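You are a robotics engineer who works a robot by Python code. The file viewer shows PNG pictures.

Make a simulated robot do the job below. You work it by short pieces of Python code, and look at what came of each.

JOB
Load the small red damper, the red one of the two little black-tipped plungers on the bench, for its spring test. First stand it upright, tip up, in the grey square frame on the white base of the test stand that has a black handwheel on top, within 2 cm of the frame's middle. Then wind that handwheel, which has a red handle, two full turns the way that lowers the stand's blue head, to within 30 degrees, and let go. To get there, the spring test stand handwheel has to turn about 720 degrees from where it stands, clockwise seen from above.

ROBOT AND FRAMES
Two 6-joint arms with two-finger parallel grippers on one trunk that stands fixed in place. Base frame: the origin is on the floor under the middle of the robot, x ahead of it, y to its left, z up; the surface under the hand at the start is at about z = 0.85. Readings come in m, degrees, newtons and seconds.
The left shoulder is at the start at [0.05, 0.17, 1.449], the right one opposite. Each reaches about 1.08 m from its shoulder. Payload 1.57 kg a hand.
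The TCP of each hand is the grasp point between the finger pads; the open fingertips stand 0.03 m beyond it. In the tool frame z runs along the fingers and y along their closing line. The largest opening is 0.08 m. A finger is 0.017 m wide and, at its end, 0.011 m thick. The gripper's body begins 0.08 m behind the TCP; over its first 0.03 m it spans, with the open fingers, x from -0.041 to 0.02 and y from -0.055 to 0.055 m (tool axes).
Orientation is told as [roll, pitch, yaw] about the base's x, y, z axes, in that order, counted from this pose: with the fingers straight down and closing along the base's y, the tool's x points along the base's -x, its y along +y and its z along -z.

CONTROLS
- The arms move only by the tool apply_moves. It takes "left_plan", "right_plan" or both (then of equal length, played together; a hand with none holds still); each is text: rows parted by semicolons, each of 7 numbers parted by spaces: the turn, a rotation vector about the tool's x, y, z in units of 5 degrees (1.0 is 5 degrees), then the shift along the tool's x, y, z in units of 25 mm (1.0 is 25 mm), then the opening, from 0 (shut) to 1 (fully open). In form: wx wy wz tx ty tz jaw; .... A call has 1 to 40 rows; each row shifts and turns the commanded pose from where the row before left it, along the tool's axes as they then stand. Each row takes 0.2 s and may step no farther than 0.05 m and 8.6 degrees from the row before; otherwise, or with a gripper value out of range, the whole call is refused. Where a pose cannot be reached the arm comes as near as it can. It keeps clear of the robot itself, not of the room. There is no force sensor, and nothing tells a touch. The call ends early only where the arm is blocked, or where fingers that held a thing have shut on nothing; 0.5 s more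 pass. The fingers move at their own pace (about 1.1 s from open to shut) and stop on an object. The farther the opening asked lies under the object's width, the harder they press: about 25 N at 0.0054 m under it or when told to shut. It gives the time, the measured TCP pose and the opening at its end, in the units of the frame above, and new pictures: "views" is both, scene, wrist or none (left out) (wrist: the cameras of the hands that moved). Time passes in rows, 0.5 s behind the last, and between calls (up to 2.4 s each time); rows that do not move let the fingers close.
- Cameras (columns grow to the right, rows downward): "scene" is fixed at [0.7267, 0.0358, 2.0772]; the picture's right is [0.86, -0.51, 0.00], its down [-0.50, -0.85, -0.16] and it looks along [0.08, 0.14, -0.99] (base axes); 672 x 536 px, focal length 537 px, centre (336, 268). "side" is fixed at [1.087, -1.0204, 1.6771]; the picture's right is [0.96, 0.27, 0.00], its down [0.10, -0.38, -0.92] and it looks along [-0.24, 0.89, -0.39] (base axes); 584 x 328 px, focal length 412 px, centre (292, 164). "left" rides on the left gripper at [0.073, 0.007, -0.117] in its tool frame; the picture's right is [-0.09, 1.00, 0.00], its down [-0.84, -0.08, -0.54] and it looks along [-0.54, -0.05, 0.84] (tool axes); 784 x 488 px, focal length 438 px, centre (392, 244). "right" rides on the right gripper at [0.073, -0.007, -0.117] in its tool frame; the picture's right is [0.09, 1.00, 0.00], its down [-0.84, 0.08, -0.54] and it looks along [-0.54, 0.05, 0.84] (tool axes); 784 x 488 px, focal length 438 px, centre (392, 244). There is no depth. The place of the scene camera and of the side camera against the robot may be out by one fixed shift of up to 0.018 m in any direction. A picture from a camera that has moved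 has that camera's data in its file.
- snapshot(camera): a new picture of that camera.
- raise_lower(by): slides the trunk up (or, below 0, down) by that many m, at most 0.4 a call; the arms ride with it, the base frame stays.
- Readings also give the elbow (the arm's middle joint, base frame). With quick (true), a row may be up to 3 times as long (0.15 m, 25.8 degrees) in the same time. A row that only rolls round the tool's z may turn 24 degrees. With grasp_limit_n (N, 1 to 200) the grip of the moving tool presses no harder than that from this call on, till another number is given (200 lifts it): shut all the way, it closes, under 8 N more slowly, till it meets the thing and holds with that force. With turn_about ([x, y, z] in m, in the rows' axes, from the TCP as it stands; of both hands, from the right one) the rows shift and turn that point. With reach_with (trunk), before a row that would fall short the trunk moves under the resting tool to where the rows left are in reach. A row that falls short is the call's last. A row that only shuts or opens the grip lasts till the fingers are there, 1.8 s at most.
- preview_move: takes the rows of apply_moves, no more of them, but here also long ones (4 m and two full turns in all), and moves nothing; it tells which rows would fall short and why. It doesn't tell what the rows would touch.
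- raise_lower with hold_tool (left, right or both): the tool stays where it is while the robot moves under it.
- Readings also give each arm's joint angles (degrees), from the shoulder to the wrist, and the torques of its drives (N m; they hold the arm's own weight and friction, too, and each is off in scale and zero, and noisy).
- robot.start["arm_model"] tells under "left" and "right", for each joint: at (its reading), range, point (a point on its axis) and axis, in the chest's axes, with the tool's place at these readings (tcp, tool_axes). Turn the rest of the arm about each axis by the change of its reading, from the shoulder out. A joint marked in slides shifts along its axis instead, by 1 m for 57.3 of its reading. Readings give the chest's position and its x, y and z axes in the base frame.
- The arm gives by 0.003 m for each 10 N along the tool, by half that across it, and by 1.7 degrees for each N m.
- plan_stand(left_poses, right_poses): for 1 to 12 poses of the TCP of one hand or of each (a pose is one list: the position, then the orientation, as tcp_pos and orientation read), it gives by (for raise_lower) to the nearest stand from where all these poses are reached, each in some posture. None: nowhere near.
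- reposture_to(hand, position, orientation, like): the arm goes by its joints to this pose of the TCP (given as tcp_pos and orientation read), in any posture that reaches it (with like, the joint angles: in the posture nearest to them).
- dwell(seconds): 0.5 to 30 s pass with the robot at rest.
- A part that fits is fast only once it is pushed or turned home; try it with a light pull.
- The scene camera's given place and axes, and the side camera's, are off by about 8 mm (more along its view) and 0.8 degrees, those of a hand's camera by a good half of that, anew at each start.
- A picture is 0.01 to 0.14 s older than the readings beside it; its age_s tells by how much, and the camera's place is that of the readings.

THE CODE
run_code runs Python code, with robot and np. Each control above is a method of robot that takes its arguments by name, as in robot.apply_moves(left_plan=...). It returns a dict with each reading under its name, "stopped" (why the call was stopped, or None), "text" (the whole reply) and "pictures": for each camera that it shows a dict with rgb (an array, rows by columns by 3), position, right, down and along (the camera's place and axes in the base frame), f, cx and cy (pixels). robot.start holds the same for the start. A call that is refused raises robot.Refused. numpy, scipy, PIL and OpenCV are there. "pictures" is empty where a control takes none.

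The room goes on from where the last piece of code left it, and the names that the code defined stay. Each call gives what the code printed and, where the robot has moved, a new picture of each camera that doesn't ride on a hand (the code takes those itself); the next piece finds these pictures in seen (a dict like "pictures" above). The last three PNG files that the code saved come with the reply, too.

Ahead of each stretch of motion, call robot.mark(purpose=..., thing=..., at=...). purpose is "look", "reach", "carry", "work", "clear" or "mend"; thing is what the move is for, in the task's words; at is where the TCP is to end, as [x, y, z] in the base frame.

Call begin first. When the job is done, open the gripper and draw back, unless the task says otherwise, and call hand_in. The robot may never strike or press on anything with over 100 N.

Request:
begin()

```text
The code runs in /workdir/runs/start0.
time_s: 0.0
left_tcp_pos: [0.7931, 0.1698, 1.2272]
left_orientation: [0.0, 0.0, -0.1]
left_grip_width: 0.0799
left_joint angles: [0.0, 0.0, 8.4, 11.2, 0.0, -90.0, 0.0]
left_joint torques: [0.05, 0.02, -0.18, 0.11, 0.02, -0.03, 0.0]
left_elbow: [0.6922, 0.17, 1.4516]
right_tcp_pos: [0.7932, -0.169, 1.2287]
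right_orientation: [0.0, 0.1, -0.1]
right_grip_width: 0.0801
right_joint angles: [0.0, 0.0, 8.8, 10.9, 0.0, -90.0, 0.0]
right_joint torques: [-0.07, 0.01, -0.35, 0.0, -0.02, -0.03, -0.01]
right_elbow: [0.694, -0.168, 1.4476]
trunk travel left (down, up): [-0.954, 0.016]
chest position: [0.0019, -0.0, 1.449]
chest axes: [[1.0, 0.0, -0.0009], [0.0, 1.0, 0.0], [0.0009, 0.0, 1.0]]
at 0 s; pictures: scene, side
```

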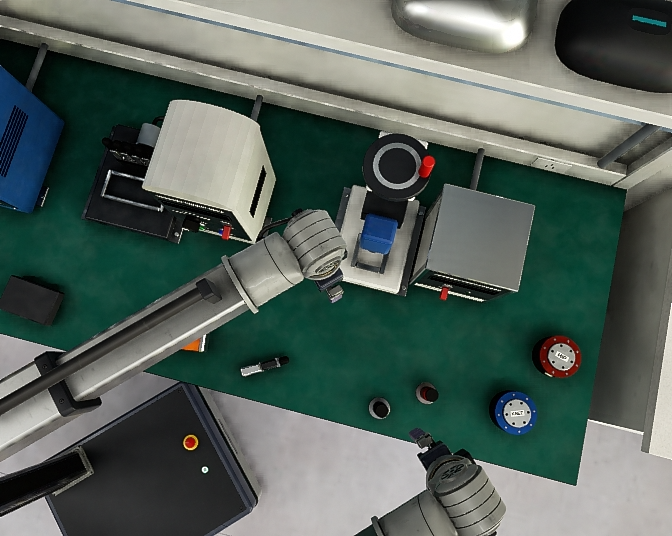

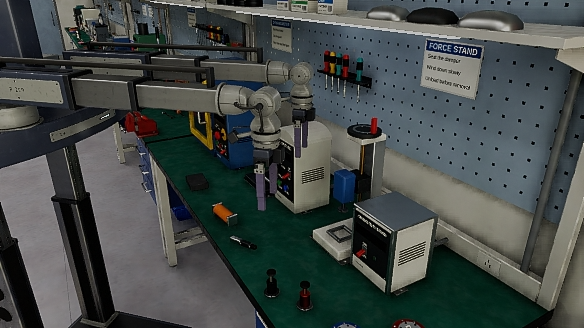

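```python
from PIL import Image
import json
print(robot.start.keys())
print(robot.start['text'])
print(json.dumps(robot.start['arm_model'],default=lambda o:np.asarray(o).tolist()))
P={}
for c in ['scene','side','left','right']:
    r=robot.snapshot(camera=c)
    P[c]=r['pictures'][c]
    print(c,{k:v for k,v in P[c].items() if k!='rgb'})
def crop(p,box,s,name):
    im=Image.fromarray(p['rgb']).crop(box)
    im=im.resize((im.width*s,im.height*s),Image.BICUBIC); im.save(name)
crop(P['scene'],(320,110,480,440),4,'a.png')
Image.fromarray(P['left']['rgb']).save('l.png')
Image.fromarray(P['right']['rgb']).save('r.png')
```

```text
dict_keys(['stopped', 'text', 'time_s', 'left_tcp_pos', 'left_orientation', 'left_grip_width', 'left_joint angles', 'left_joint torques', 'left_elbow', 'right_tcp_pos', 'right_orientation', 'right_grip_width', 'right_joint angles', 'right_joint torques', 'right_elbow', 'trunk travel left (down, up)', 'chest position', 'chest axes', 'pictures', 'arm_model'])
time_s: 0.0
left_tcp_pos: [0.7931, 0.1698, 1.2272]
left_orientation: [0.0, 0.0, -0.1]
left_grip_width: 0.0799
left_joint angles: [0.0, 0.0, 8.4, 11.2, 0.0, -90.0, 0.0]
left_joint torques: [0.05, 0.02, -0.18, 0.11, 0.02, -0.03, 0.0]
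left_elbow: [0.6922, 0.17, 1.4516]
right_tcp_pos: [0.7932, -0.169, 1.2287]
right_orientation: [0.0, 0.1, -0.1]
right_grip_width: 0.0801
right_joint angles: [0.0, 0.0, 8.8, 10.9, 0.0, -90.0, 0.0]
right_joint torques: [-0.07, 0.01, -0.35, 0.0, -0.02, -0.03, -0.01]
right_elbow: [0.694, -0.168, 1.4476]
trunk travel left (down, up): [-0.954, 0.016]
chest position: [0.0019, -0.0, 1.449]
chest axes: [[1.0, 0.0, -0.0009], [0.0, 1.0, 0.0], [0.0009, 0.0, 1.0]]
{"left": {"at": [0.0, 0.0, 8.41, 11.22, 0.0, -90.0, 0.0], "range": [[-107.0, 107.0], [0.0, 0.0], [0.0, 14.0], [0.0, 14.0], [-164.0, 164.0], [-115.0, 115.0], [-172.0, 172.0]], "point": [[0.0488, 0.17, -0.1093], [0.0487, 0.17, 0.0007], [0.4754, 0.17, 0.0011], [0.6912, 0.17, 0.0013], [0.6912, 0.17, 0.0013], [0.7912, 0.17, 0.0014], [0.7913, 0.17, -0.0636]], "axis": [[-0.0009, 0.0, 1.0], [0.0, 0.0, 0.0], [1.0, 0.0, 0.0009], [1.0, 0.0, 0.0009], [-1.0, 0.0, -0.0009], [0.0, -1.0, 0.0], [-0.0009, 0.0, 1.0]], "slides": [false, false, true, true, false, false, false], "tcp": [0.7914, 0.17, -0.2186], "tool_axes": [[-1.0, 0.0, -0.0009], [0.0, 1.0, 0.0], [0.0009, 0.0, -1.0]]}, "right": {"at": [0.0, 0.0, 8.77, 10.85, 0.0, -90.0, 0.0], "range": [[-107.0, 107.0], [0.0, 0.0], [0.0, 14.0], [0.0, 14.0], [-164.0, 164.0], [-115.0, 115.0], [-172.0, 172.0]], "point": [[0.0488, -0.17, -0.1093], [0.0487, -0.17, 0.0007], [0.4818, -0.17, 0.0011], [0.6912, -0.17, 0.0013], [0.6912, -0.17, 0.0013], [0.7912, -0.17, 0.0014], [0.7913, -0.17, -0.0636]], "axis": [[0.0009, 0.0, -1.0], [0.0, 0.0, 0.0], [1.0, 0.0, 0.0009], [1.0, 0.0, 0.0009], [1.0, 0.0, 0.0009], [0.0, -1.0, 0.0001], [0.0009, -0.0001, -1.0]], "slides": [false, false, true, true, false, false, false], "tcp": [0.7914, -0.17, -0.2186], "tool_axes": [[-1.0, 0.0, -0.0009], [0.0, 1.0, -0.0001], [0.0009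, -0.0001, -1.0]]}}
scene {'position': array([0.7267, 0.0358, 2.0772]), 'right': array([ 0.8625, -0.506 ,  0.    ]), 'down': array([-0.4995, -0.8515, -0.1598]), 'along': array([ 0.0809,  0.1379, -0.9871]), 'f': 536.6, 'cx': 336.0, 'cy': 268.0, 'age_s': 0.044}
side {'position': array([ 1.087 , -1.0204,  1.6771]), 'right': array([0.9642, 0.2653, 0.    ]), 'down': array([ 0.1042, -0.3785, -0.9197]), 'along': array([-0.244 ,  0.8867, -0.3926]), 'f': 411.9, 'cx': 292.0, 'cy': 164.0, 'age_s': 0.05}
left {'position': array([0.7204, 0.1753, 1.3455]), 'right': array([9.060e-02, 9.958e-01, 2.000e-04]), 'down': array([ 0.8373, -0.0763,  0.5413]), 'along': array([ 0.5391, -0.0488, -0.8408]), 'f': 437.7, 'cx': 392.0, 'cy': 244.0, 'age_s': 0.054}
right {'position': array([ 0.7214, -0.1774,  1.3443]), 'right': array([-0.0916,  0.9958, -0.0021]), 'down': array([0.8366, 0.0781, 0.5422]), 'along': array([ 0.5401,  0.0479, -0.8402]), 'f': 437.7, 'cx': 392.0, 'cy': 244.0, 'age_s': 0.029}
at 0 s; pictures: a.png, l.png, r.png
```

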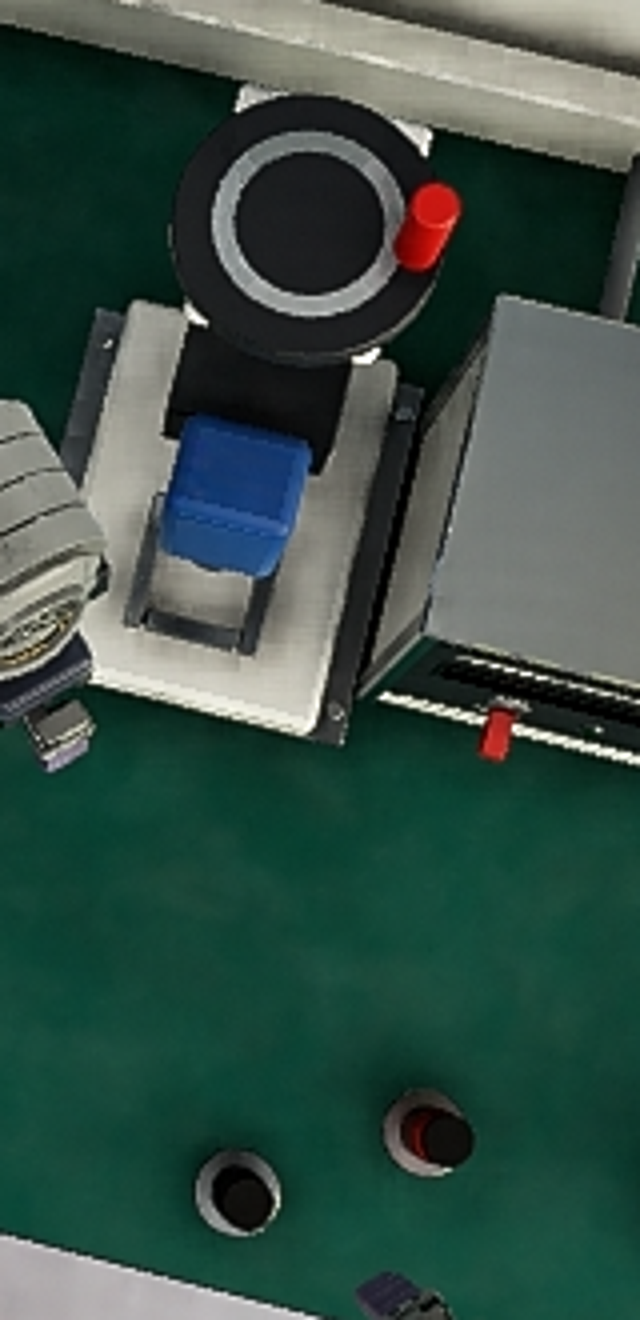

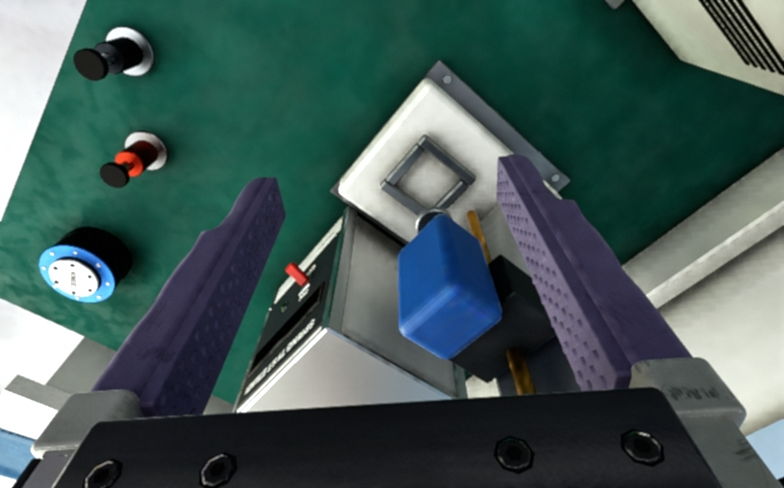

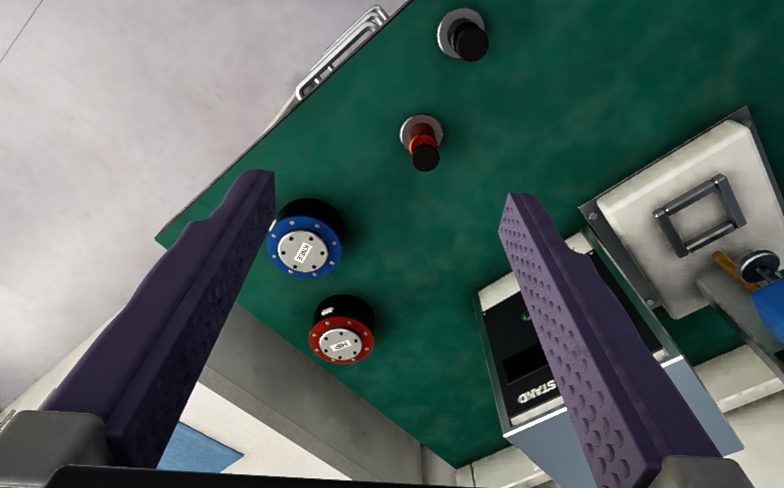

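```python
crop(P['side'],(250,100,450,328),5,'a.png')
crop(P['left'],(320,40,600,400),3,'l.png')
crop(P['right'],(560,90,784,340),4,'r.png')
```

```text
at 0 s; pictures: a.png, l.png, r.png
```

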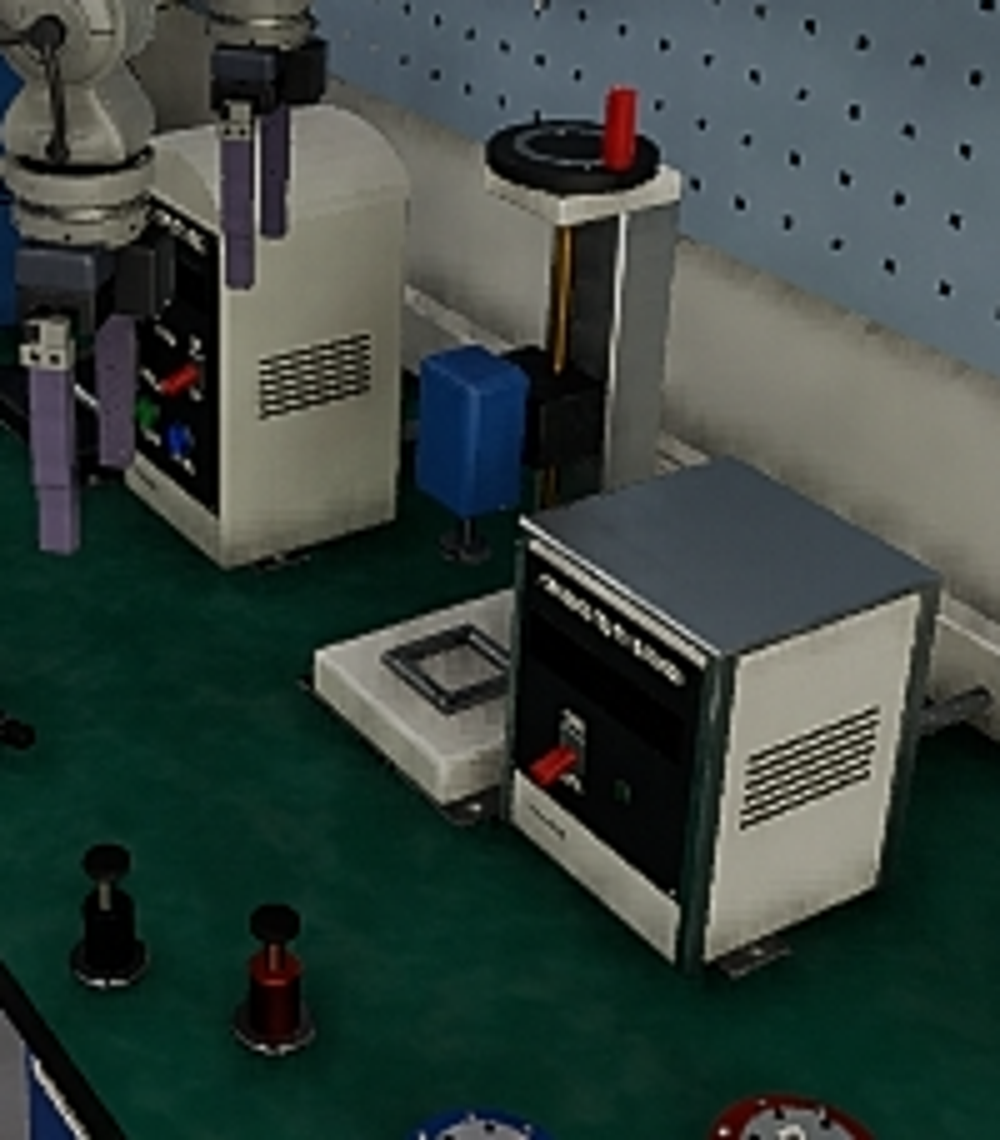

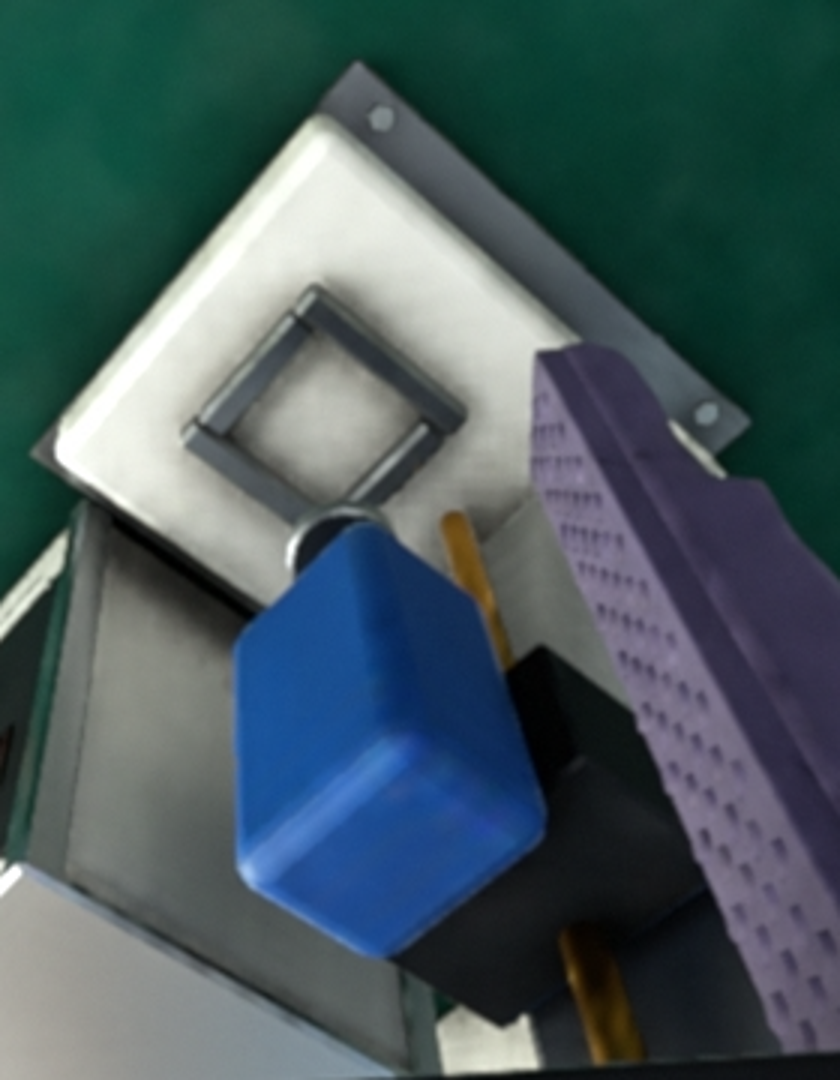

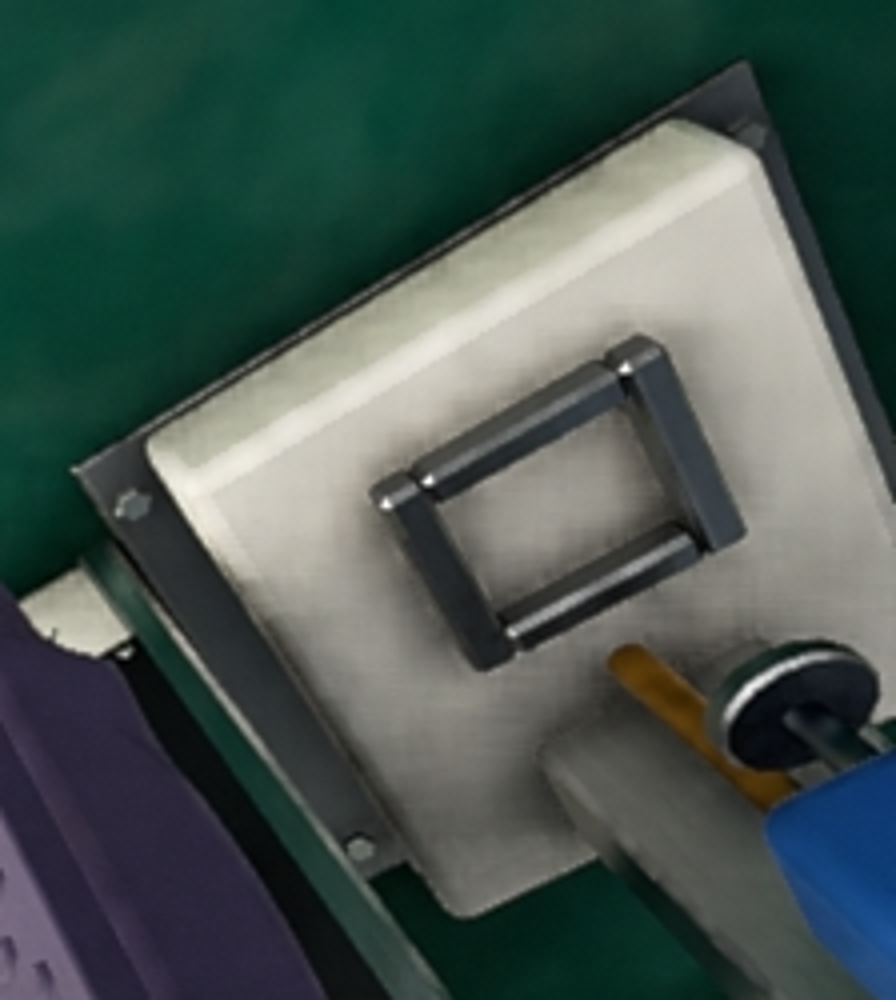

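```python
crop(P['side'],(255,260,325,320),12,'a.png')
crop(P['left'],(60,10,190,200),6,'l.png')
crop(P['right'],(380,0,510,190),6,'r.png')
```

```text
at 0 s; pictures: a.png, l.png, r.png
```

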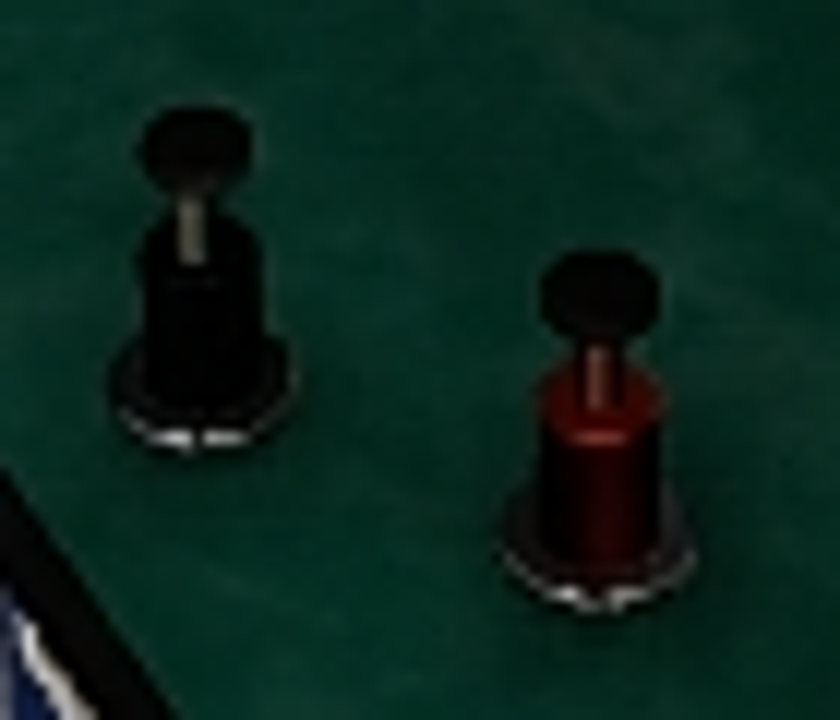

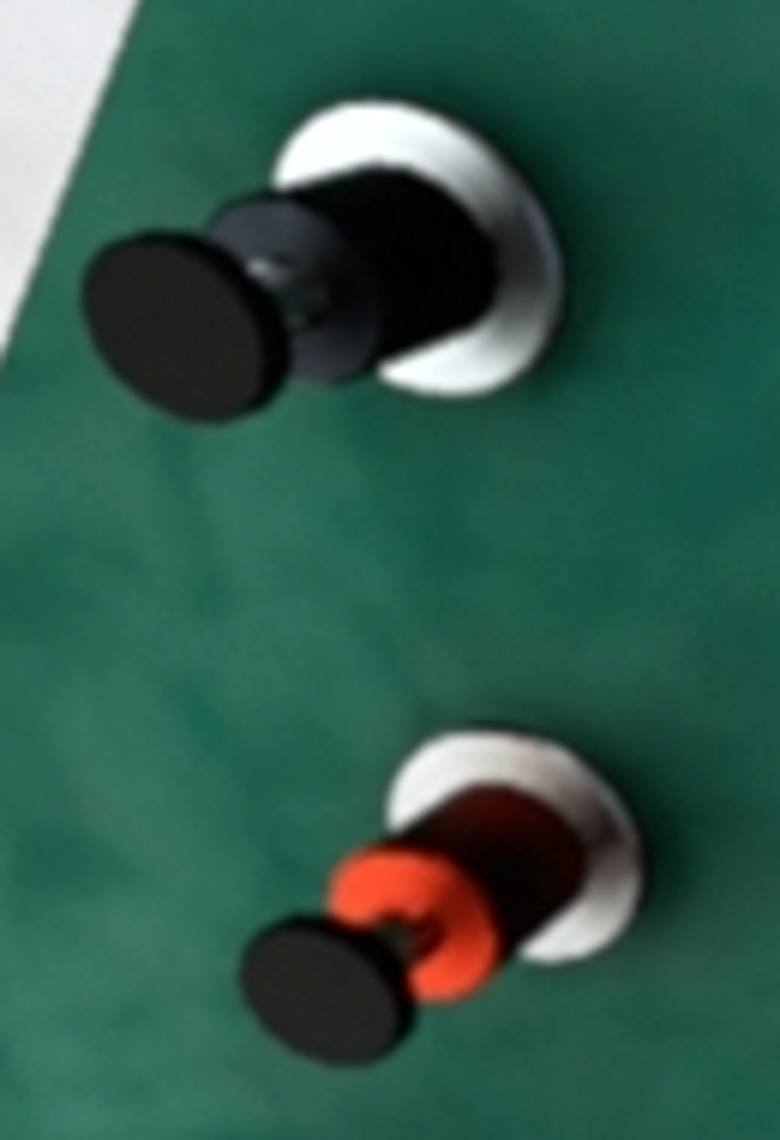

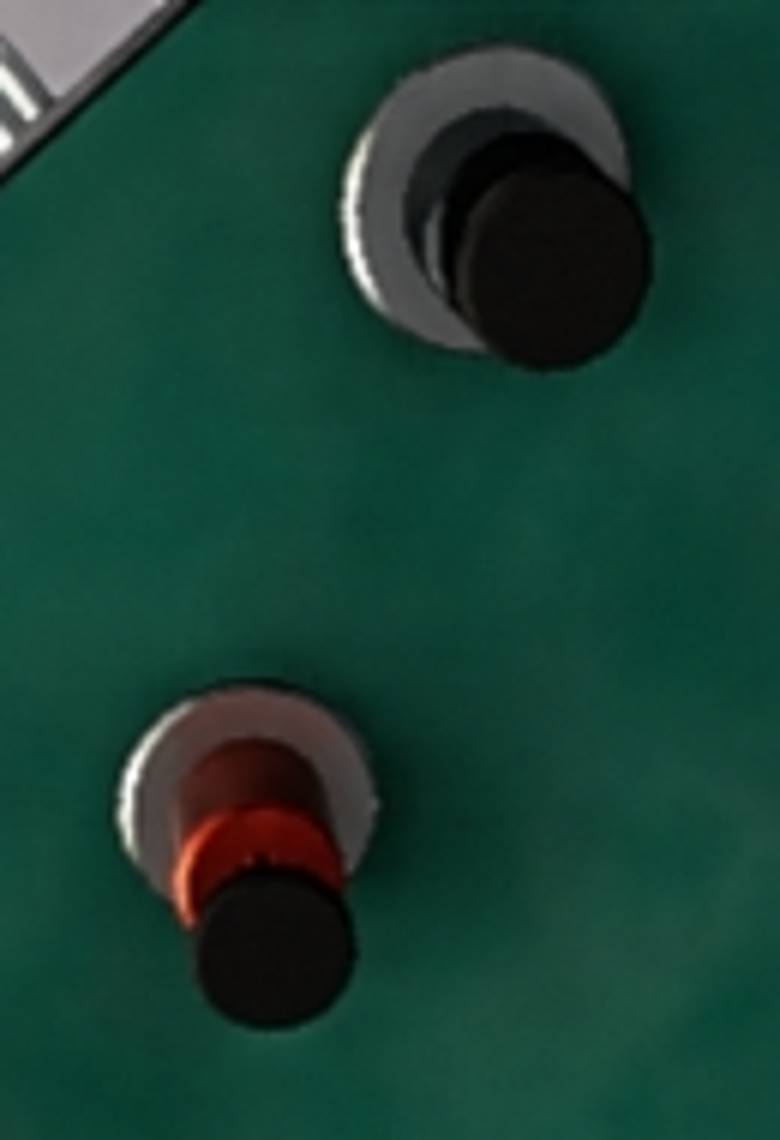

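```python
from scipy.spatial.transform import Rotation as Rot
from scipy.optimize import least_squares
def camR(p): return np.array([p['right'],p['down'],p['along']],float).T
def adj(p,d):
    q=dict(p); R=camR(p)
    U,_,Vt=np.linalg.svd(R); R=U@Vt
    R2=R@Rot.from_rotvec(d[3:6]).as_matrix()
    q['position']=np.array(p['position'])+R@d[:3]; q['right'],q['down'],q['along']=R2.T
    return q
def proj(p,X):
    v=(np.asarray(X,float)-p['position'])@camR(p)
    return np.stack([p['cx']+p['f']*v[...,0]/v[...,2],p['cy']+p['f']*v[...,1]/v[...,2]],-1)
def ray(p,uv):
    d=camR(p)@np.array([(uv[0]-p['cx'])/p['f'],(uv[1]-p['cy'])/p['f'],1]); return d/np.linalg.norm(d)
def onz(p,uv,z):
    d=ray(p,uv); return p['position']+d*(z-p['position'][2])/d[2]
def tri(obs):
    A=np.zeros((3,3));b=np.zeros(3)
    for p,uv in obs:
        d=ray(p,uv);M=np.eye(3)-np.outer(d,d);A+=M;b+=M@p['position']
    return np.linalg.solve(A,b)
O={
'red_top':dict(left=(113.7,175.5),right=(426.2,159.2),side=(305,283.9),scene=(431.75,394.75)),
'red_fl':dict(left=(145.5,151),right=(421.7,134.7),side=(304.8,304.75),scene=(426.75,393)),
'blk_top':dict(left=(89.7,65),right=(472.8,45.3),side=(271.3,271.9),scene=(381.25,410.75)),
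'blk_fl':dict(left=(129.3,51.3),right=(461.3,33),side=(271.8,291.7),scene=(379.5,408)),
'bFL':dict(left=(447,79.3),right=(747.5,123.25)),
'bFR':dict(right=(593.25,216.25),scene=(404.25,288.5)),
'bBR':dict(right=(650,302),scene=(421.25,212.5)),
'bBL':dict(left=(555.7,177.7),scene=(346.5,195.75)),
'pFL':dict(left=(439.3,60),right=(746.5,105),side=(309.6,236.6)),
'pFR':dict(left=(330,191.7),right=(578,207.25),scene=(405.75,296.25),side=(343,265.6)),
'pBL':dict(left=(570.7,180.3),scene=(344.5,187.5)),
'fFL':dict(left=(424.7,136.7),right=(725.5,177),scene=(351,265.5),side=(326.6,231)),
'fFR':dict(left=(381,185.7),right=(655.5,215.75),scene=(383,273),side=(339.2,240.8)),
'fBL':dict(left=(475.7,180),right=(747,223.75),side=(344,225.2)),
'h_top':dict(scene=(320+436/4,110+206/4),side=(250+623/5,100+92/5)),
'w_c':dict(scene=(320+308/4,110+223/4),side=(250+573/5,100+147/5)),
}
cams=['scene','side','left','right']
X0={k:tri([(P[c],uv) for c,uv in o.items()]) for k,o in O.items()}
for k in O: print(k,X0[k].round(4),{c:(proj(P[c],X0[k])-uv).round(1).tolist() for c,uv in O[k].items()})
sig={'scene':[.011,.011,.015]+[np.radians(.7)]*3,'side':[.011,.011,.015]+[np.radians(.7)]*3,'left':[.003,.003,.005]+[np.radians(.4)]*3,'right':[.003,.003,.005]+[np.radians(.4)]*3}
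keys=list(O)
def res(x):
    Q={c:adj(P[c],x[6*i:6*i+6]) for i,c in enumerate(cams)}
    r=[x[6*i:6*i+6]/sig[c] for i,c in enumerate(cams)]
    for j,k in enumerate(keys):
        for c,uv in O[k].items(): r.append((proj(Q[c],x[24+3*j:27+3*j])-uv)/0.6)
    return np.concatenate(r)
s=least_squares(res,np.concatenate([np.zeros(24)]+[X0[k] for k in keys]),x_scale=0.01)
D={c:s.x[6*i:6*i+6] for i,c in enumerate(cams)}
Q={c:adj(P[c],D[c]) for c in cams}
X={k:s.x[24+3*j:27+3*j] for j,k in enumerate(keys)}
print()
for c in cams: print(c,D[c][:3].round(4),np.degrees(D[c][3:]).round(2))
for k in O: print(k,X[k].round(4),{c:(proj(Q[c],X[k])-uv).round(1).tolist() for c,uv in O[k].items()})
crop(P['side'],(235,60,335,220),7,'a.png')
crop(P['scene'],(350,120,450,220),10,'l.png')
crop(P['side'],(325,105,405,225),9,'r.png')
```

```text
red_top [ 0.8745 -0.1307  0.9294] {'left': [-5.9, -2.7], 'right': [-0.6, -9.3], 'side': [-1.7, -0.5], 'scene': [5.5, -6.5]}
red_fl [ 0.875  -0.132   0.8574] {'left': [-4.8, -2.8], 'right': [-1.2, -7.6], 'side': [-1.7, -0.5], 'scene': [5.0, -6.4]}
blk_top [ 0.7681 -0.1049  0.9281] {'left': [-5.8, -5.6], 'right': [-1.2, -10.6], 'side': [-1.8, -0.3], 'scene': [6.0, -7.1]}
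blk_fl [ 0.7682 -0.1058  0.8569] {'left': [-5.3, -4.6], 'right': [-1.4, -8.3], 'side': [-1.8, -0.1], 'scene': [5.0, -6.8]}
bFL [0.8312 0.2234 0.8679] {'left': [0.1, 3.1], 'right': [1.1, -2.8]}
bFR [0.9375 0.0794 0.9027] {'right': [6.1, -6.0], 'scene': [4.2, 0.0]}
bBR [1.0649 0.2083 0.8898] {'right': [6.2, -4.9], 'scene': [4.4, 0.2]}
bBL [0.9228 0.3259 0.9275] {'left': [-1.2, 0.4], 'scene': [-0.4, -0.4]}
pFL [0.8137 0.218  0.8545] {'left': [1.0, 2.8], 'right': [-2.5, -4.5], 'side': [0.4, -0.8]}
pFR [0.9483 0.0742 0.8578] {'left': [-3.2, -1.0], 'right': [-0.1, -7.0], 'scene': [5.3, -5.7], 'side': [-2.3, -0.7]}
pBL [0.93   0.3452 0.9213] {'left': [-0.2, 0.1], 'scene': [-0.1, -0.1]}
fFL [0.872  0.192  0.9061] {'left': [-3.3, -1.7], 'right': [-0.9, -10.5], 'scene': [5.9, -5.8], 'side': [-1.7, -1.4]}
fFR [0.9244 0.1407 0.9058] {'left': [-3.6, -0.4], 'right': [1.9, -10.0], 'scene': [6.1, -5.4], 'side': [-1.8, -0.9]}
fBL [0.932  0.249  0.9038] {'left': [0.3, 2.6], 'right': [-2.4, -5.2], 'side': [0.6, -0.9]}
h_top [1.0009 0.2144 1.308 ] {'scene': [4.3, -4.1], 'side': [-2.7, 0.9]}
w_c [0.9699 0.2453 1.2603] {'scene': [4.1, -4.1], 'side': [-2.7, 0.8]}

scene [ 0.0137 -0.0023  0.0004] [ 0.67  0.14 -0.01]
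side [ 0.0022 -0.0003 -0.0003] [ 0.14 -0.06  0.23]
left [ 0.0001  0.0027 -0.0039] [-0.13 -0.31  0.01]
right [ 0.0006 -0.0036  0.0024] [-0.04 -0.04 -0.47]
red_top [ 0.8793 -0.1304  0.9329] {'left': [0.0, 0.2], 'right': [-0.1, -0.3], 'side': [0.2, -0.2], 'scene': [0.0, -0.0]}
red_fl [ 0.8795 -0.1315  0.8616] {'left': [0.2, -0.1], 'right': [-0.3, 0.2], 'side': [0.1, -0.3], 'scene': [-0.4, 0.1]}
blk_top [ 0.7733 -0.105   0.9325] {'left': [-0.0, -0.1], 'right': [0.1, -0.1], 'side': [0.0, -0.0], 'scene': [0.6, -0.3]}
blk_fl [ 0.7732 -0.1059  0.8609] {'left': [-0.2, -0.2], 'right': [0.1, 0.4], 'side': [-0.0, 0.3], 'scene': [-0.3, -0.1]}
bFL [0.8307 0.2217 0.8636] {'left': [-0.0, -0.6], 'right': [-0.1, 0.6]}
bFR [0.9581 0.0918 0.8679] {'right': [-0.1, 0.1], 'scene': [-0.3, -0.0]}
bBR [1.089  0.2247 0.8598] {'right': [0.0, -0.0], 'scene': [0.1, 0.0]}
bBL [0.9575 0.349  0.863 ] {'left': [-0.2, 0.1], 'scene': [-0.4, -0.4]}
pFL [0.8125 0.2147 0.8575] {'left': [0.0, 0.1], 'right': [0.0, -0.1], 'side': [0.0, -0.0]}
pFR [0.953  0.0744 0.8583] {'left': [0.3, -0.1], 'right': [-0.1, 0.5], 'scene': [-0.2, 0.5], 'side': [-0.7, 0.3]}
pBL [0.9646 0.3692 0.8588] {'left': [-0.1, 0.0], 'scene': [-0.2, -0.1]}
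fFL [0.8772 0.1931 0.9063] {'left': [0.1, 0.3], 'right': [-0.1, -0.5], 'scene': [0.2, -0.1], 'side': [-0.0, -0.4]}
fFR [0.9307 0.1414 0.9037] {'left': [0.0, 0.9], 'right': [0.7, -1.1], 'scene': [0.8, 0.4], 'side': [0.2, 0.8]}
fBL [0.9303 0.2463 0.9069] {'left': [0.0, -0.4], 'right': [-0.2, 0.3], 'side': [0.1, -0.5]}
h_top [1.0102 0.2134 1.3144] {'scene': [-0.0, 0.0], 'side': [0.0, -0.0]}
w_c [0.9795 0.2444 1.2668] {'scene': [-0.0, 0.0], 'side': [0.0, -0.0]}
at 0 s; pictures: a.png, l.png, r.png
```

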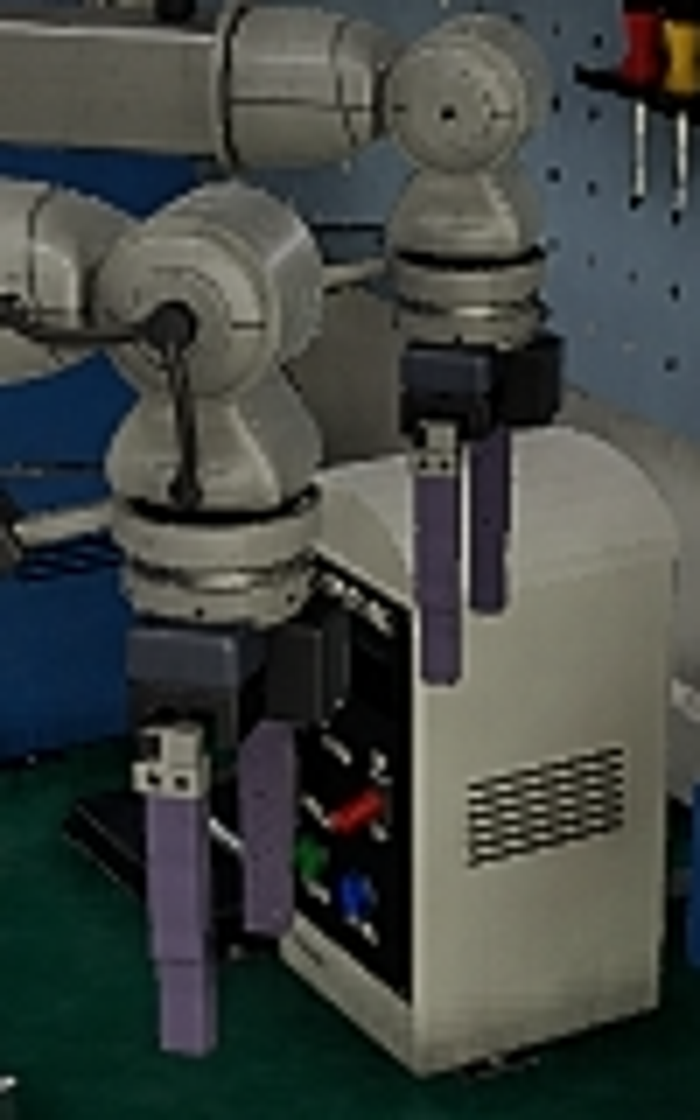

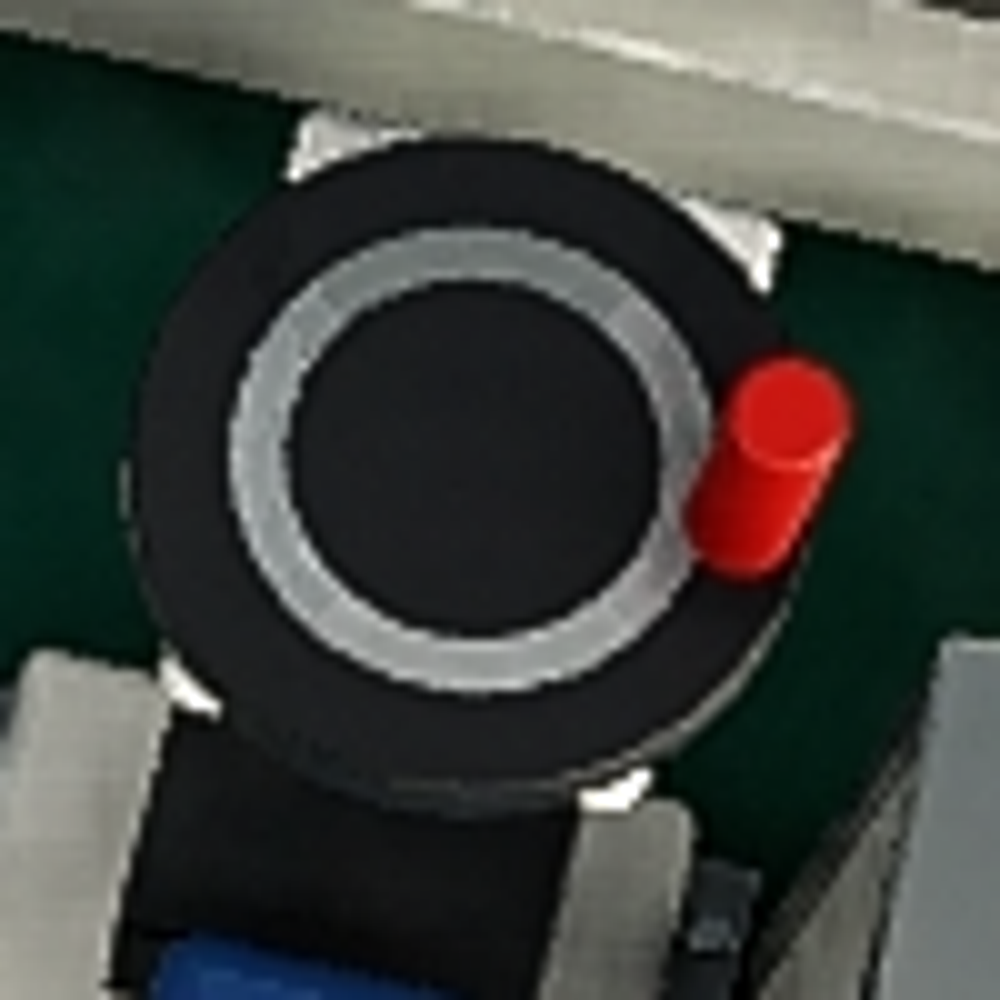

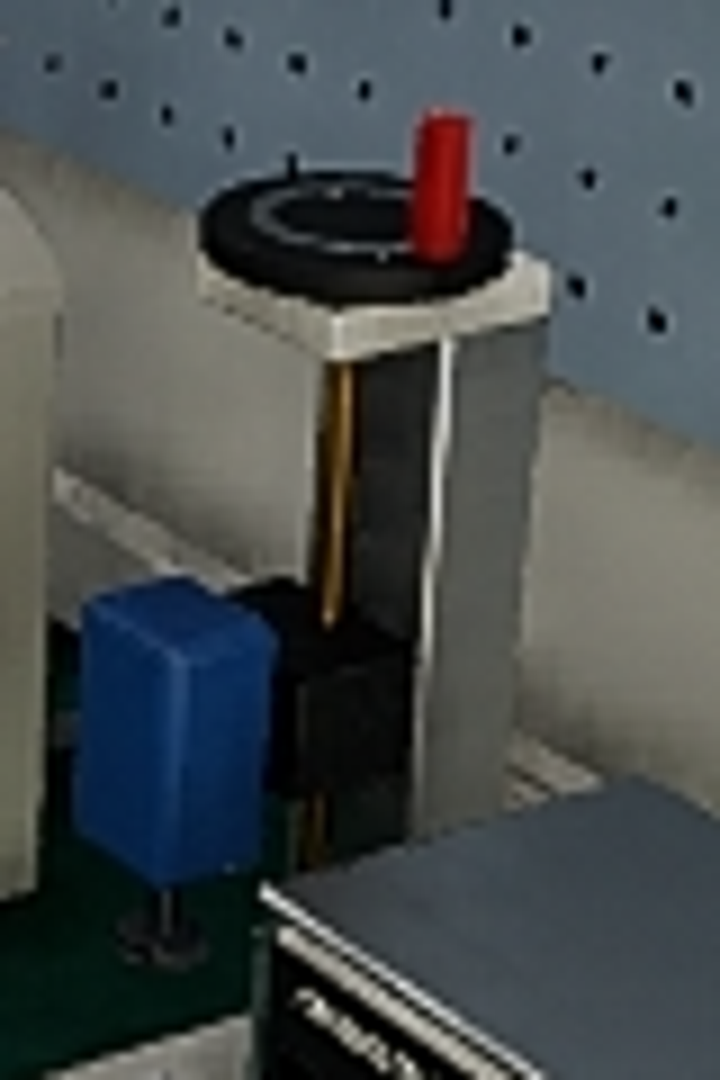

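```python
def T(**o):
    x=tri([(Q[c],uv) for c,uv in o.items()])
    return x.round(4),{c:(proj(Q[c],x)-uv).round(1).tolist() for c,uv in o.items()}
print('platen top',T(side=(343.1,209.3),right=(760.5,269)))
print('red body top',T(left=(60+413/6,10+922/6),side=(255+600/12,260+402/12),right=(380+260/6,886/6)))
print('handle top',T(scene=(350+79.2,120+41.2),side=(325+447/9,105+118/9)))
print('handle bot',T(scene=(350+74.2,120+52.5),side=(325+438/9,105+252/9)))
print('wheel c',T(scene=(350+47.3,120+45.9),side=(325+357/9,105+217/9)))
print('blue top FR',T(left=(320+243/3,40+880/3),side=(325+180/9,105+660/9)))
print('blue top FL',T(left=(320+405/3,40+745/3),side=(325+84/9,105+603/9)))
print('blue bot FR',T(left=(320+236/3,40+640/3),side=(325+165/9,105+888/9),right=(560+766/4,90+820/4)))
print('blue bot FL',T(left=(320+365/3,40+520/3),side=(325+75/9,105+828/9)))
print('box top FL',T(scene=(320+428/4,110+635/4),side=(250+522/5,100+520/5)))
print('box top FR',T(scene=(518,291),side=(250+722/5,100+657/5)))
print('switch',T(scene=(320+494/4,110+752/4),side=(250+538/5,100+775/5),left=(291,269)))
for uv in [(0,335),(578,485),(628,190),(0,42)]: print('bench',onz(Q['scene'],uv,0.855).round(3))
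for nm,uv in dict(orange=(195,343),pen=(265,366),blackbox=(32,300),bluecan=(514,412),redcan=(557,357)).items(): print(nm,onz(Q['scene'],uv,0.88).round(3))
for h in ['left','right']:
    t=np.array(robot.start[h+'_tcp_pos'])
    for dy in (-0.051,-0.04,0.04,0.051):
        print(h,dy,proj(Q['side'],t+[0,dy,-0.03]).round(1),proj(Q['scene'],t+[0,dy,-0.03]).round(1),proj(Q[h],t+[-0.0085,dy,-0.03]).round(1),proj(P[h],t+[-0.0085,dy,-0.03]).round(1))
crop(P['side'],(195,50,335,220),7,'a.png')
crop(P['scene'],(220,190,360,320),7,'l.png')
crop(P['side'],(0,0,292,328),3,'r.png')
```

```text
platen top (array([0.931 , 0.1952, 0.9982]), {'side': [0.2, -0.3], 'right': [-0.9, -1.0]})
red body top (array([ 0.8796, -0.1315,  0.9004]), {'left': [0.0, 0.2], 'side': [0.1, -0.0], 'right': [-0.1, -0.4]})
handle top (array([1.0103, 0.2134, 1.3153]), {'scene': [-0.1, 0.1], 'side': [0.0, -0.0]})
handle bot (array([1.0106, 0.2129, 1.2677]), {'scene': [0.0, -0.0], 'side': [-0.0, 0.0]})
wheel c (array([0.9796, 0.2437, 1.268 ]), {'scene': [0.1, -0.1], 'side': [-0.0, 0.0]})
blue top FR (array([0.9366, 0.1601, 1.1286]), {'left': [-0.4, -0.8], 'side': [0.1, -0.1]})
blue top FL (array([0.897 , 0.1973, 1.1307]), {'left': [-1.3, -2.6], 'side': [0.4, -0.4]})
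blue bot FR (array([0.9342, 0.1604, 1.0373]), {'left': [0.7, 1.9], 'side': [-0.2, -0.0], 'right': [-0.7, -1.4]})
blue bot FL (array([0.8957, 0.198 , 1.0375]), {'left': [-0.2, -0.3], 'side': [0.1, -0.0]})
box top FL (array([0.9774, 0.0912, 1.0783]), {'scene': [0.0, -0.0], 'side': [-0.0, 0.0]})
box top FR (array([ 1.1019, -0.0314,  1.0769]), {'scene': [-0.4, 0.3], 'side': [0.3, -0.1]})
switch (array([1.0053, 0.0286, 0.9422]), {'scene': [-0.6, 0.1], 'side': [0.9, -0.2], 'left': [-1.2, -1.0]})
bench [0.117 0.464 0.855]
bench [ 1.06  -0.463  0.855]
bench [1.543 0.024 0.855]
bench [0.417 1.129 0.855]
orange [0.494 0.222 0.88 ]
pen [0.603 0.1   0.88 ]
blackbox [0.224 0.491 0.88 ]
bluecan [ 1.02  -0.259  0.88 ]
redcan [ 1.167 -0.209  0.88 ]
left -0.051 [297.8 158.5] [335.6 298. ] [261.1 177.5] [255.7 184. ]
left -0.04 [298.7 157.2] [332.3 292.3] [289.6 175. ] [284.9 181.5]
left 0.04 [304.8 148.3] [308.1 251.3] [503.  156.6] [503.5 163. ]
left 0.051 [305.6 147.2] [304.8 245.8] [533.3 154. ] [534.4 160.4]
right -0.051 [261.6 210.5] [446.1 485. ] [253.4 168.6] [256.2 160.9]
right -0.04 [263.1 208.3] [442.3 478.6] [285.2 171.6] [287.6 163.6]
right 0.04 [273.4 193.4] [415.2 432.6] [510.5 192.6] [509.7 182.8]
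right 0.051 [274.7 191.6] [411.5 426.4] [540.7 195.4] [539.4 185.4]
at 0 s; pictures: a.png, l.png, r.png
```

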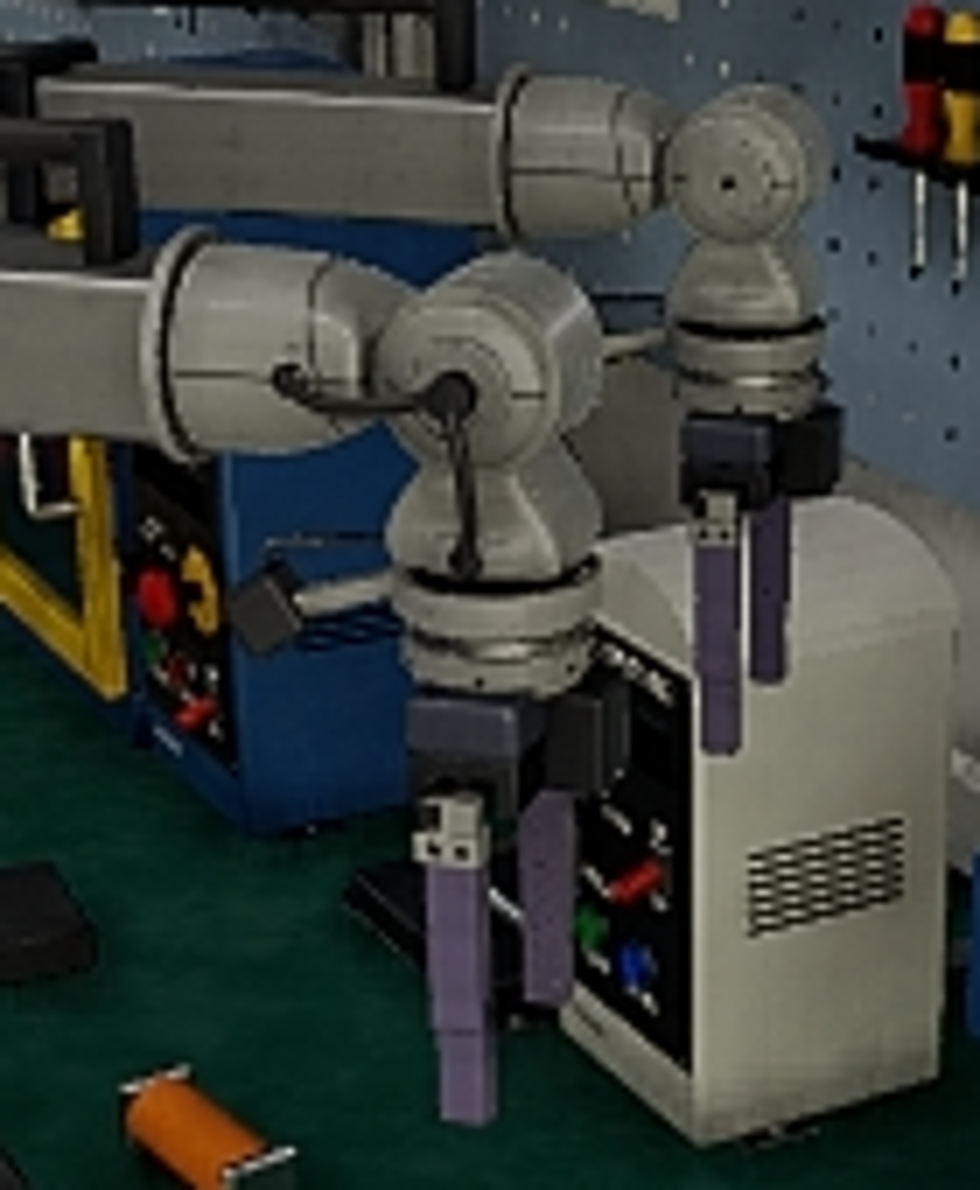

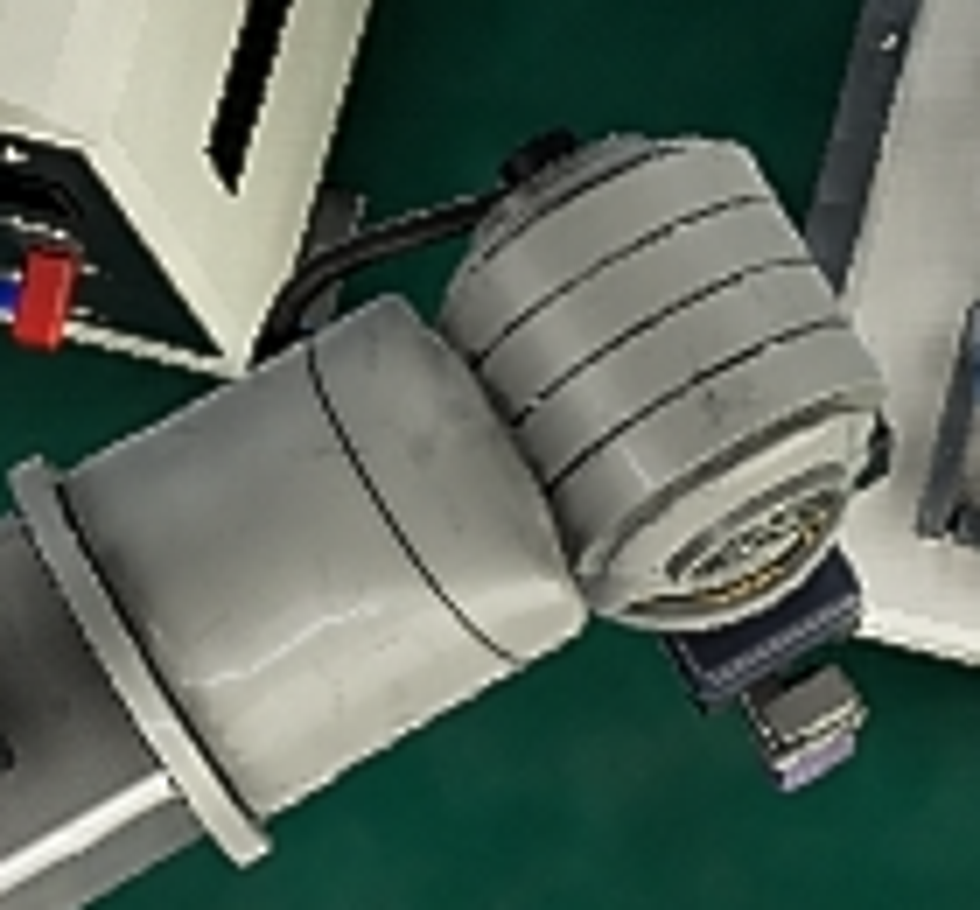

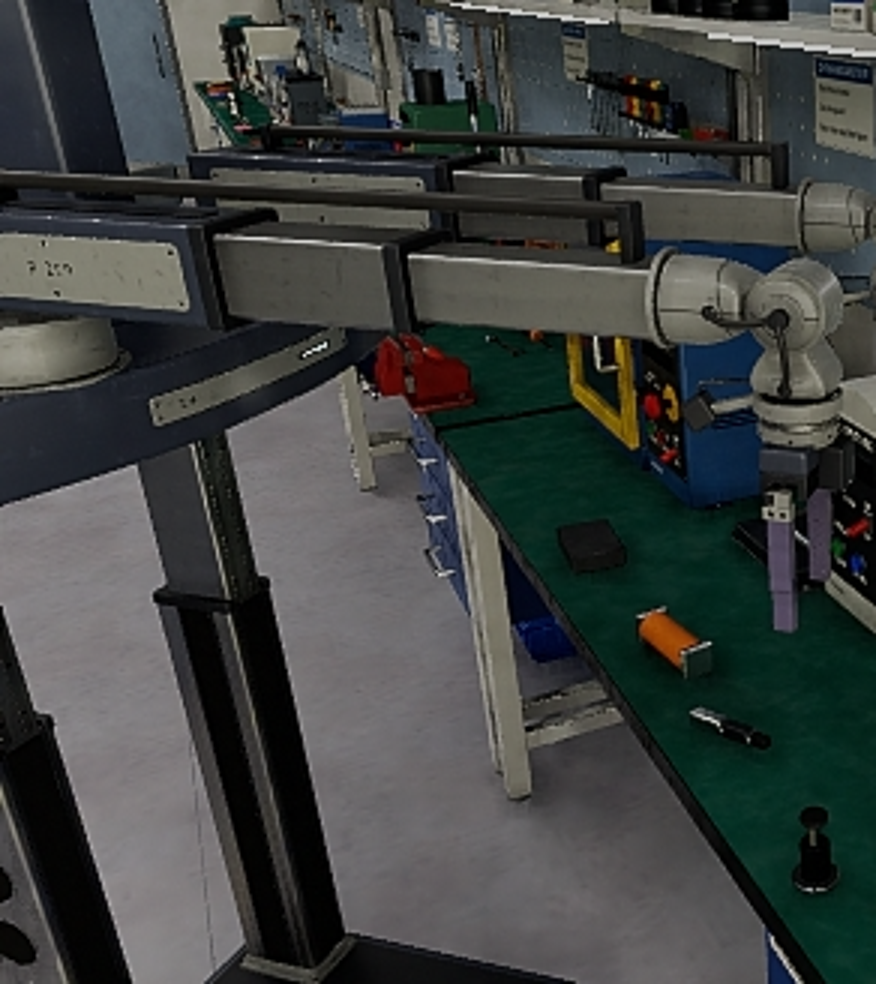

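```python
R0=np.diag([-1.,1,-1])
def o2R(o): return Rot.from_euler('xyz',o,degrees=True).as_matrix()@R0
def R2o(R): return Rot.from_matrix(R@R0.T).as_euler('xyz',degrees=True)
def toolR(yaw,theta): return o2R([0,-(90-theta),yaw])
Rg=toolR(45,32); print(Rg.round(3))
def rows(poses,jaws,start):
    out=[];p,R=start
    for (p2,R2),j in zip(poses,jaws):
        w=Rot.from_matrix(R.T@R2).as_rotvec(degrees=True)/5
        t=R.T@(np.array(p2)-p)/0.025
        out.append(' '.join('%.5f'%v for v in [*w,*t,j])); p,R=np.array(p2),R2
    return '; '.join(out)
def pose(r,h): return np.array(r[h+'_tcp_pos']),o2R(r[h+'_orientation'])
L0=pose(robot.start,'left');Rr0=pose(robot.start,'right')
G=np.array([0.8795,-0.1313,0.889]); tg=G-0.012*Rg[:,2]
def tr(f,**k):
    try:
        r=f(**k); print(r['text']); return r
    except robot.Refused as e: print('REFUSED',e)
tr(robot.preview_move,left_plan='; '.join(['0 0 0 0 0 1 1']*12))
print('--')
tr(robot.preview_move,left_plan='; '.join(['0 0 0 0 0 1 1']*12),right_plan='; '.join(['0 0 0 0 0 1 1']*12))
print('--')
tr(robot.plan_stand,left_poses=[list(tg)+list(R2o(Rg))])
tr(robot.plan_stand,right_poses=[list(tg)+list(R2o(Rg))])
tp=np.array([0.9305,0.194,0.944])-0.012*Rg[:,2]
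tr(robot.plan_stand,left_poses=[list(tg)+list(R2o(Rg)),list(tp)+list(R2o(Rg))])
tr(robot.preview_move,left_plan=rows([(tg,Rg)],[1],L0))
for uv in [(125,112),(115,122),(75,143),(0,166)]:
    print(uv,[onz(Q['side'],uv,z).round(3) for z in (1.34,1.28)])
for uv in [(183,383),(258,505),(200,385)]:
    print(uv,[onz(Q['scene'],uv,z).round(3) for z in (0.2,0.4)])
```

```text
[[-0.375 -0.707  0.6  ]
 [-0.375  0.707  0.6  ]
 [-0.848  0.    -0.53 ]]
left hand would fall short: row 1, 2, 3, 4, 5, 6, 7, 8, 9, 10, 11, 12 (row 1: the arm can't take that pose from this posture; short by 0.025 m and 0.0 degrees; the last pose is in reach with the trunk moved by -0.3 m; with reach_with the robot looks for a place from which the rows are in reach)
--
left hand would fall short: row 1, 2, 3, 4, 5, 6, 7, 8, 9, 10, 11, 12 (row 1: the arm can't take that pose from this posture; short by 0.025 m and 0.0 degrees; the last pose is in reach with the trunk moved by -0.3 m; with reach_with the robot looks for a place from which the rows are in reach)
right hand would fall short: row 1, 2, 3, 4, 5, 6, 7, 8, 9, 10, 11, 12 (row 1: the arm can't take that pose from this posture; short by 0.025 m and 0.0 degrees; the last pose is in reach with the trunk moved by -0.3 m; with reach_with the robot looks for a place from which the rows are in reach)
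--
by: None
by: None
by: None
left hand would fall short: row 1 (row 1: the arm can't take that pose from this posture; short by 0.459 m and 72.0 degrees; no clear posture reaches the last pose from here; with reach_with the robot looks for a place from which the rows are in reach)
(125, 112) [array([0.285, 0.005, 1.34 ]), array([0.142, 0.188, 1.28 ])]
(115, 122) [array([ 0.322, -0.09 ,  1.34 ]), array([0.186, 0.075, 1.28 ])]
(75, 143) [array([ 0.339, -0.261,  1.34 ]), array([ 0.206, -0.126,  1.28 ])]
(0, 166) [array([ 0.29 , -0.419,  1.34 ]), array([ 0.147, -0.312,  1.28 ])]
(183, 383) [array([0.255, 0.231, 0.2  ]), array([0.307, 0.209, 0.4  ])]
(258, 505) [array([ 0.286, -0.244,  0.2  ]), array([ 0.334, -0.214,  0.4  ])]
(200, 385) [array([0.302, 0.195, 0.2  ]), array([0.349, 0.178, 0.4  ])]
at 0 s; pictures: scene, side
```

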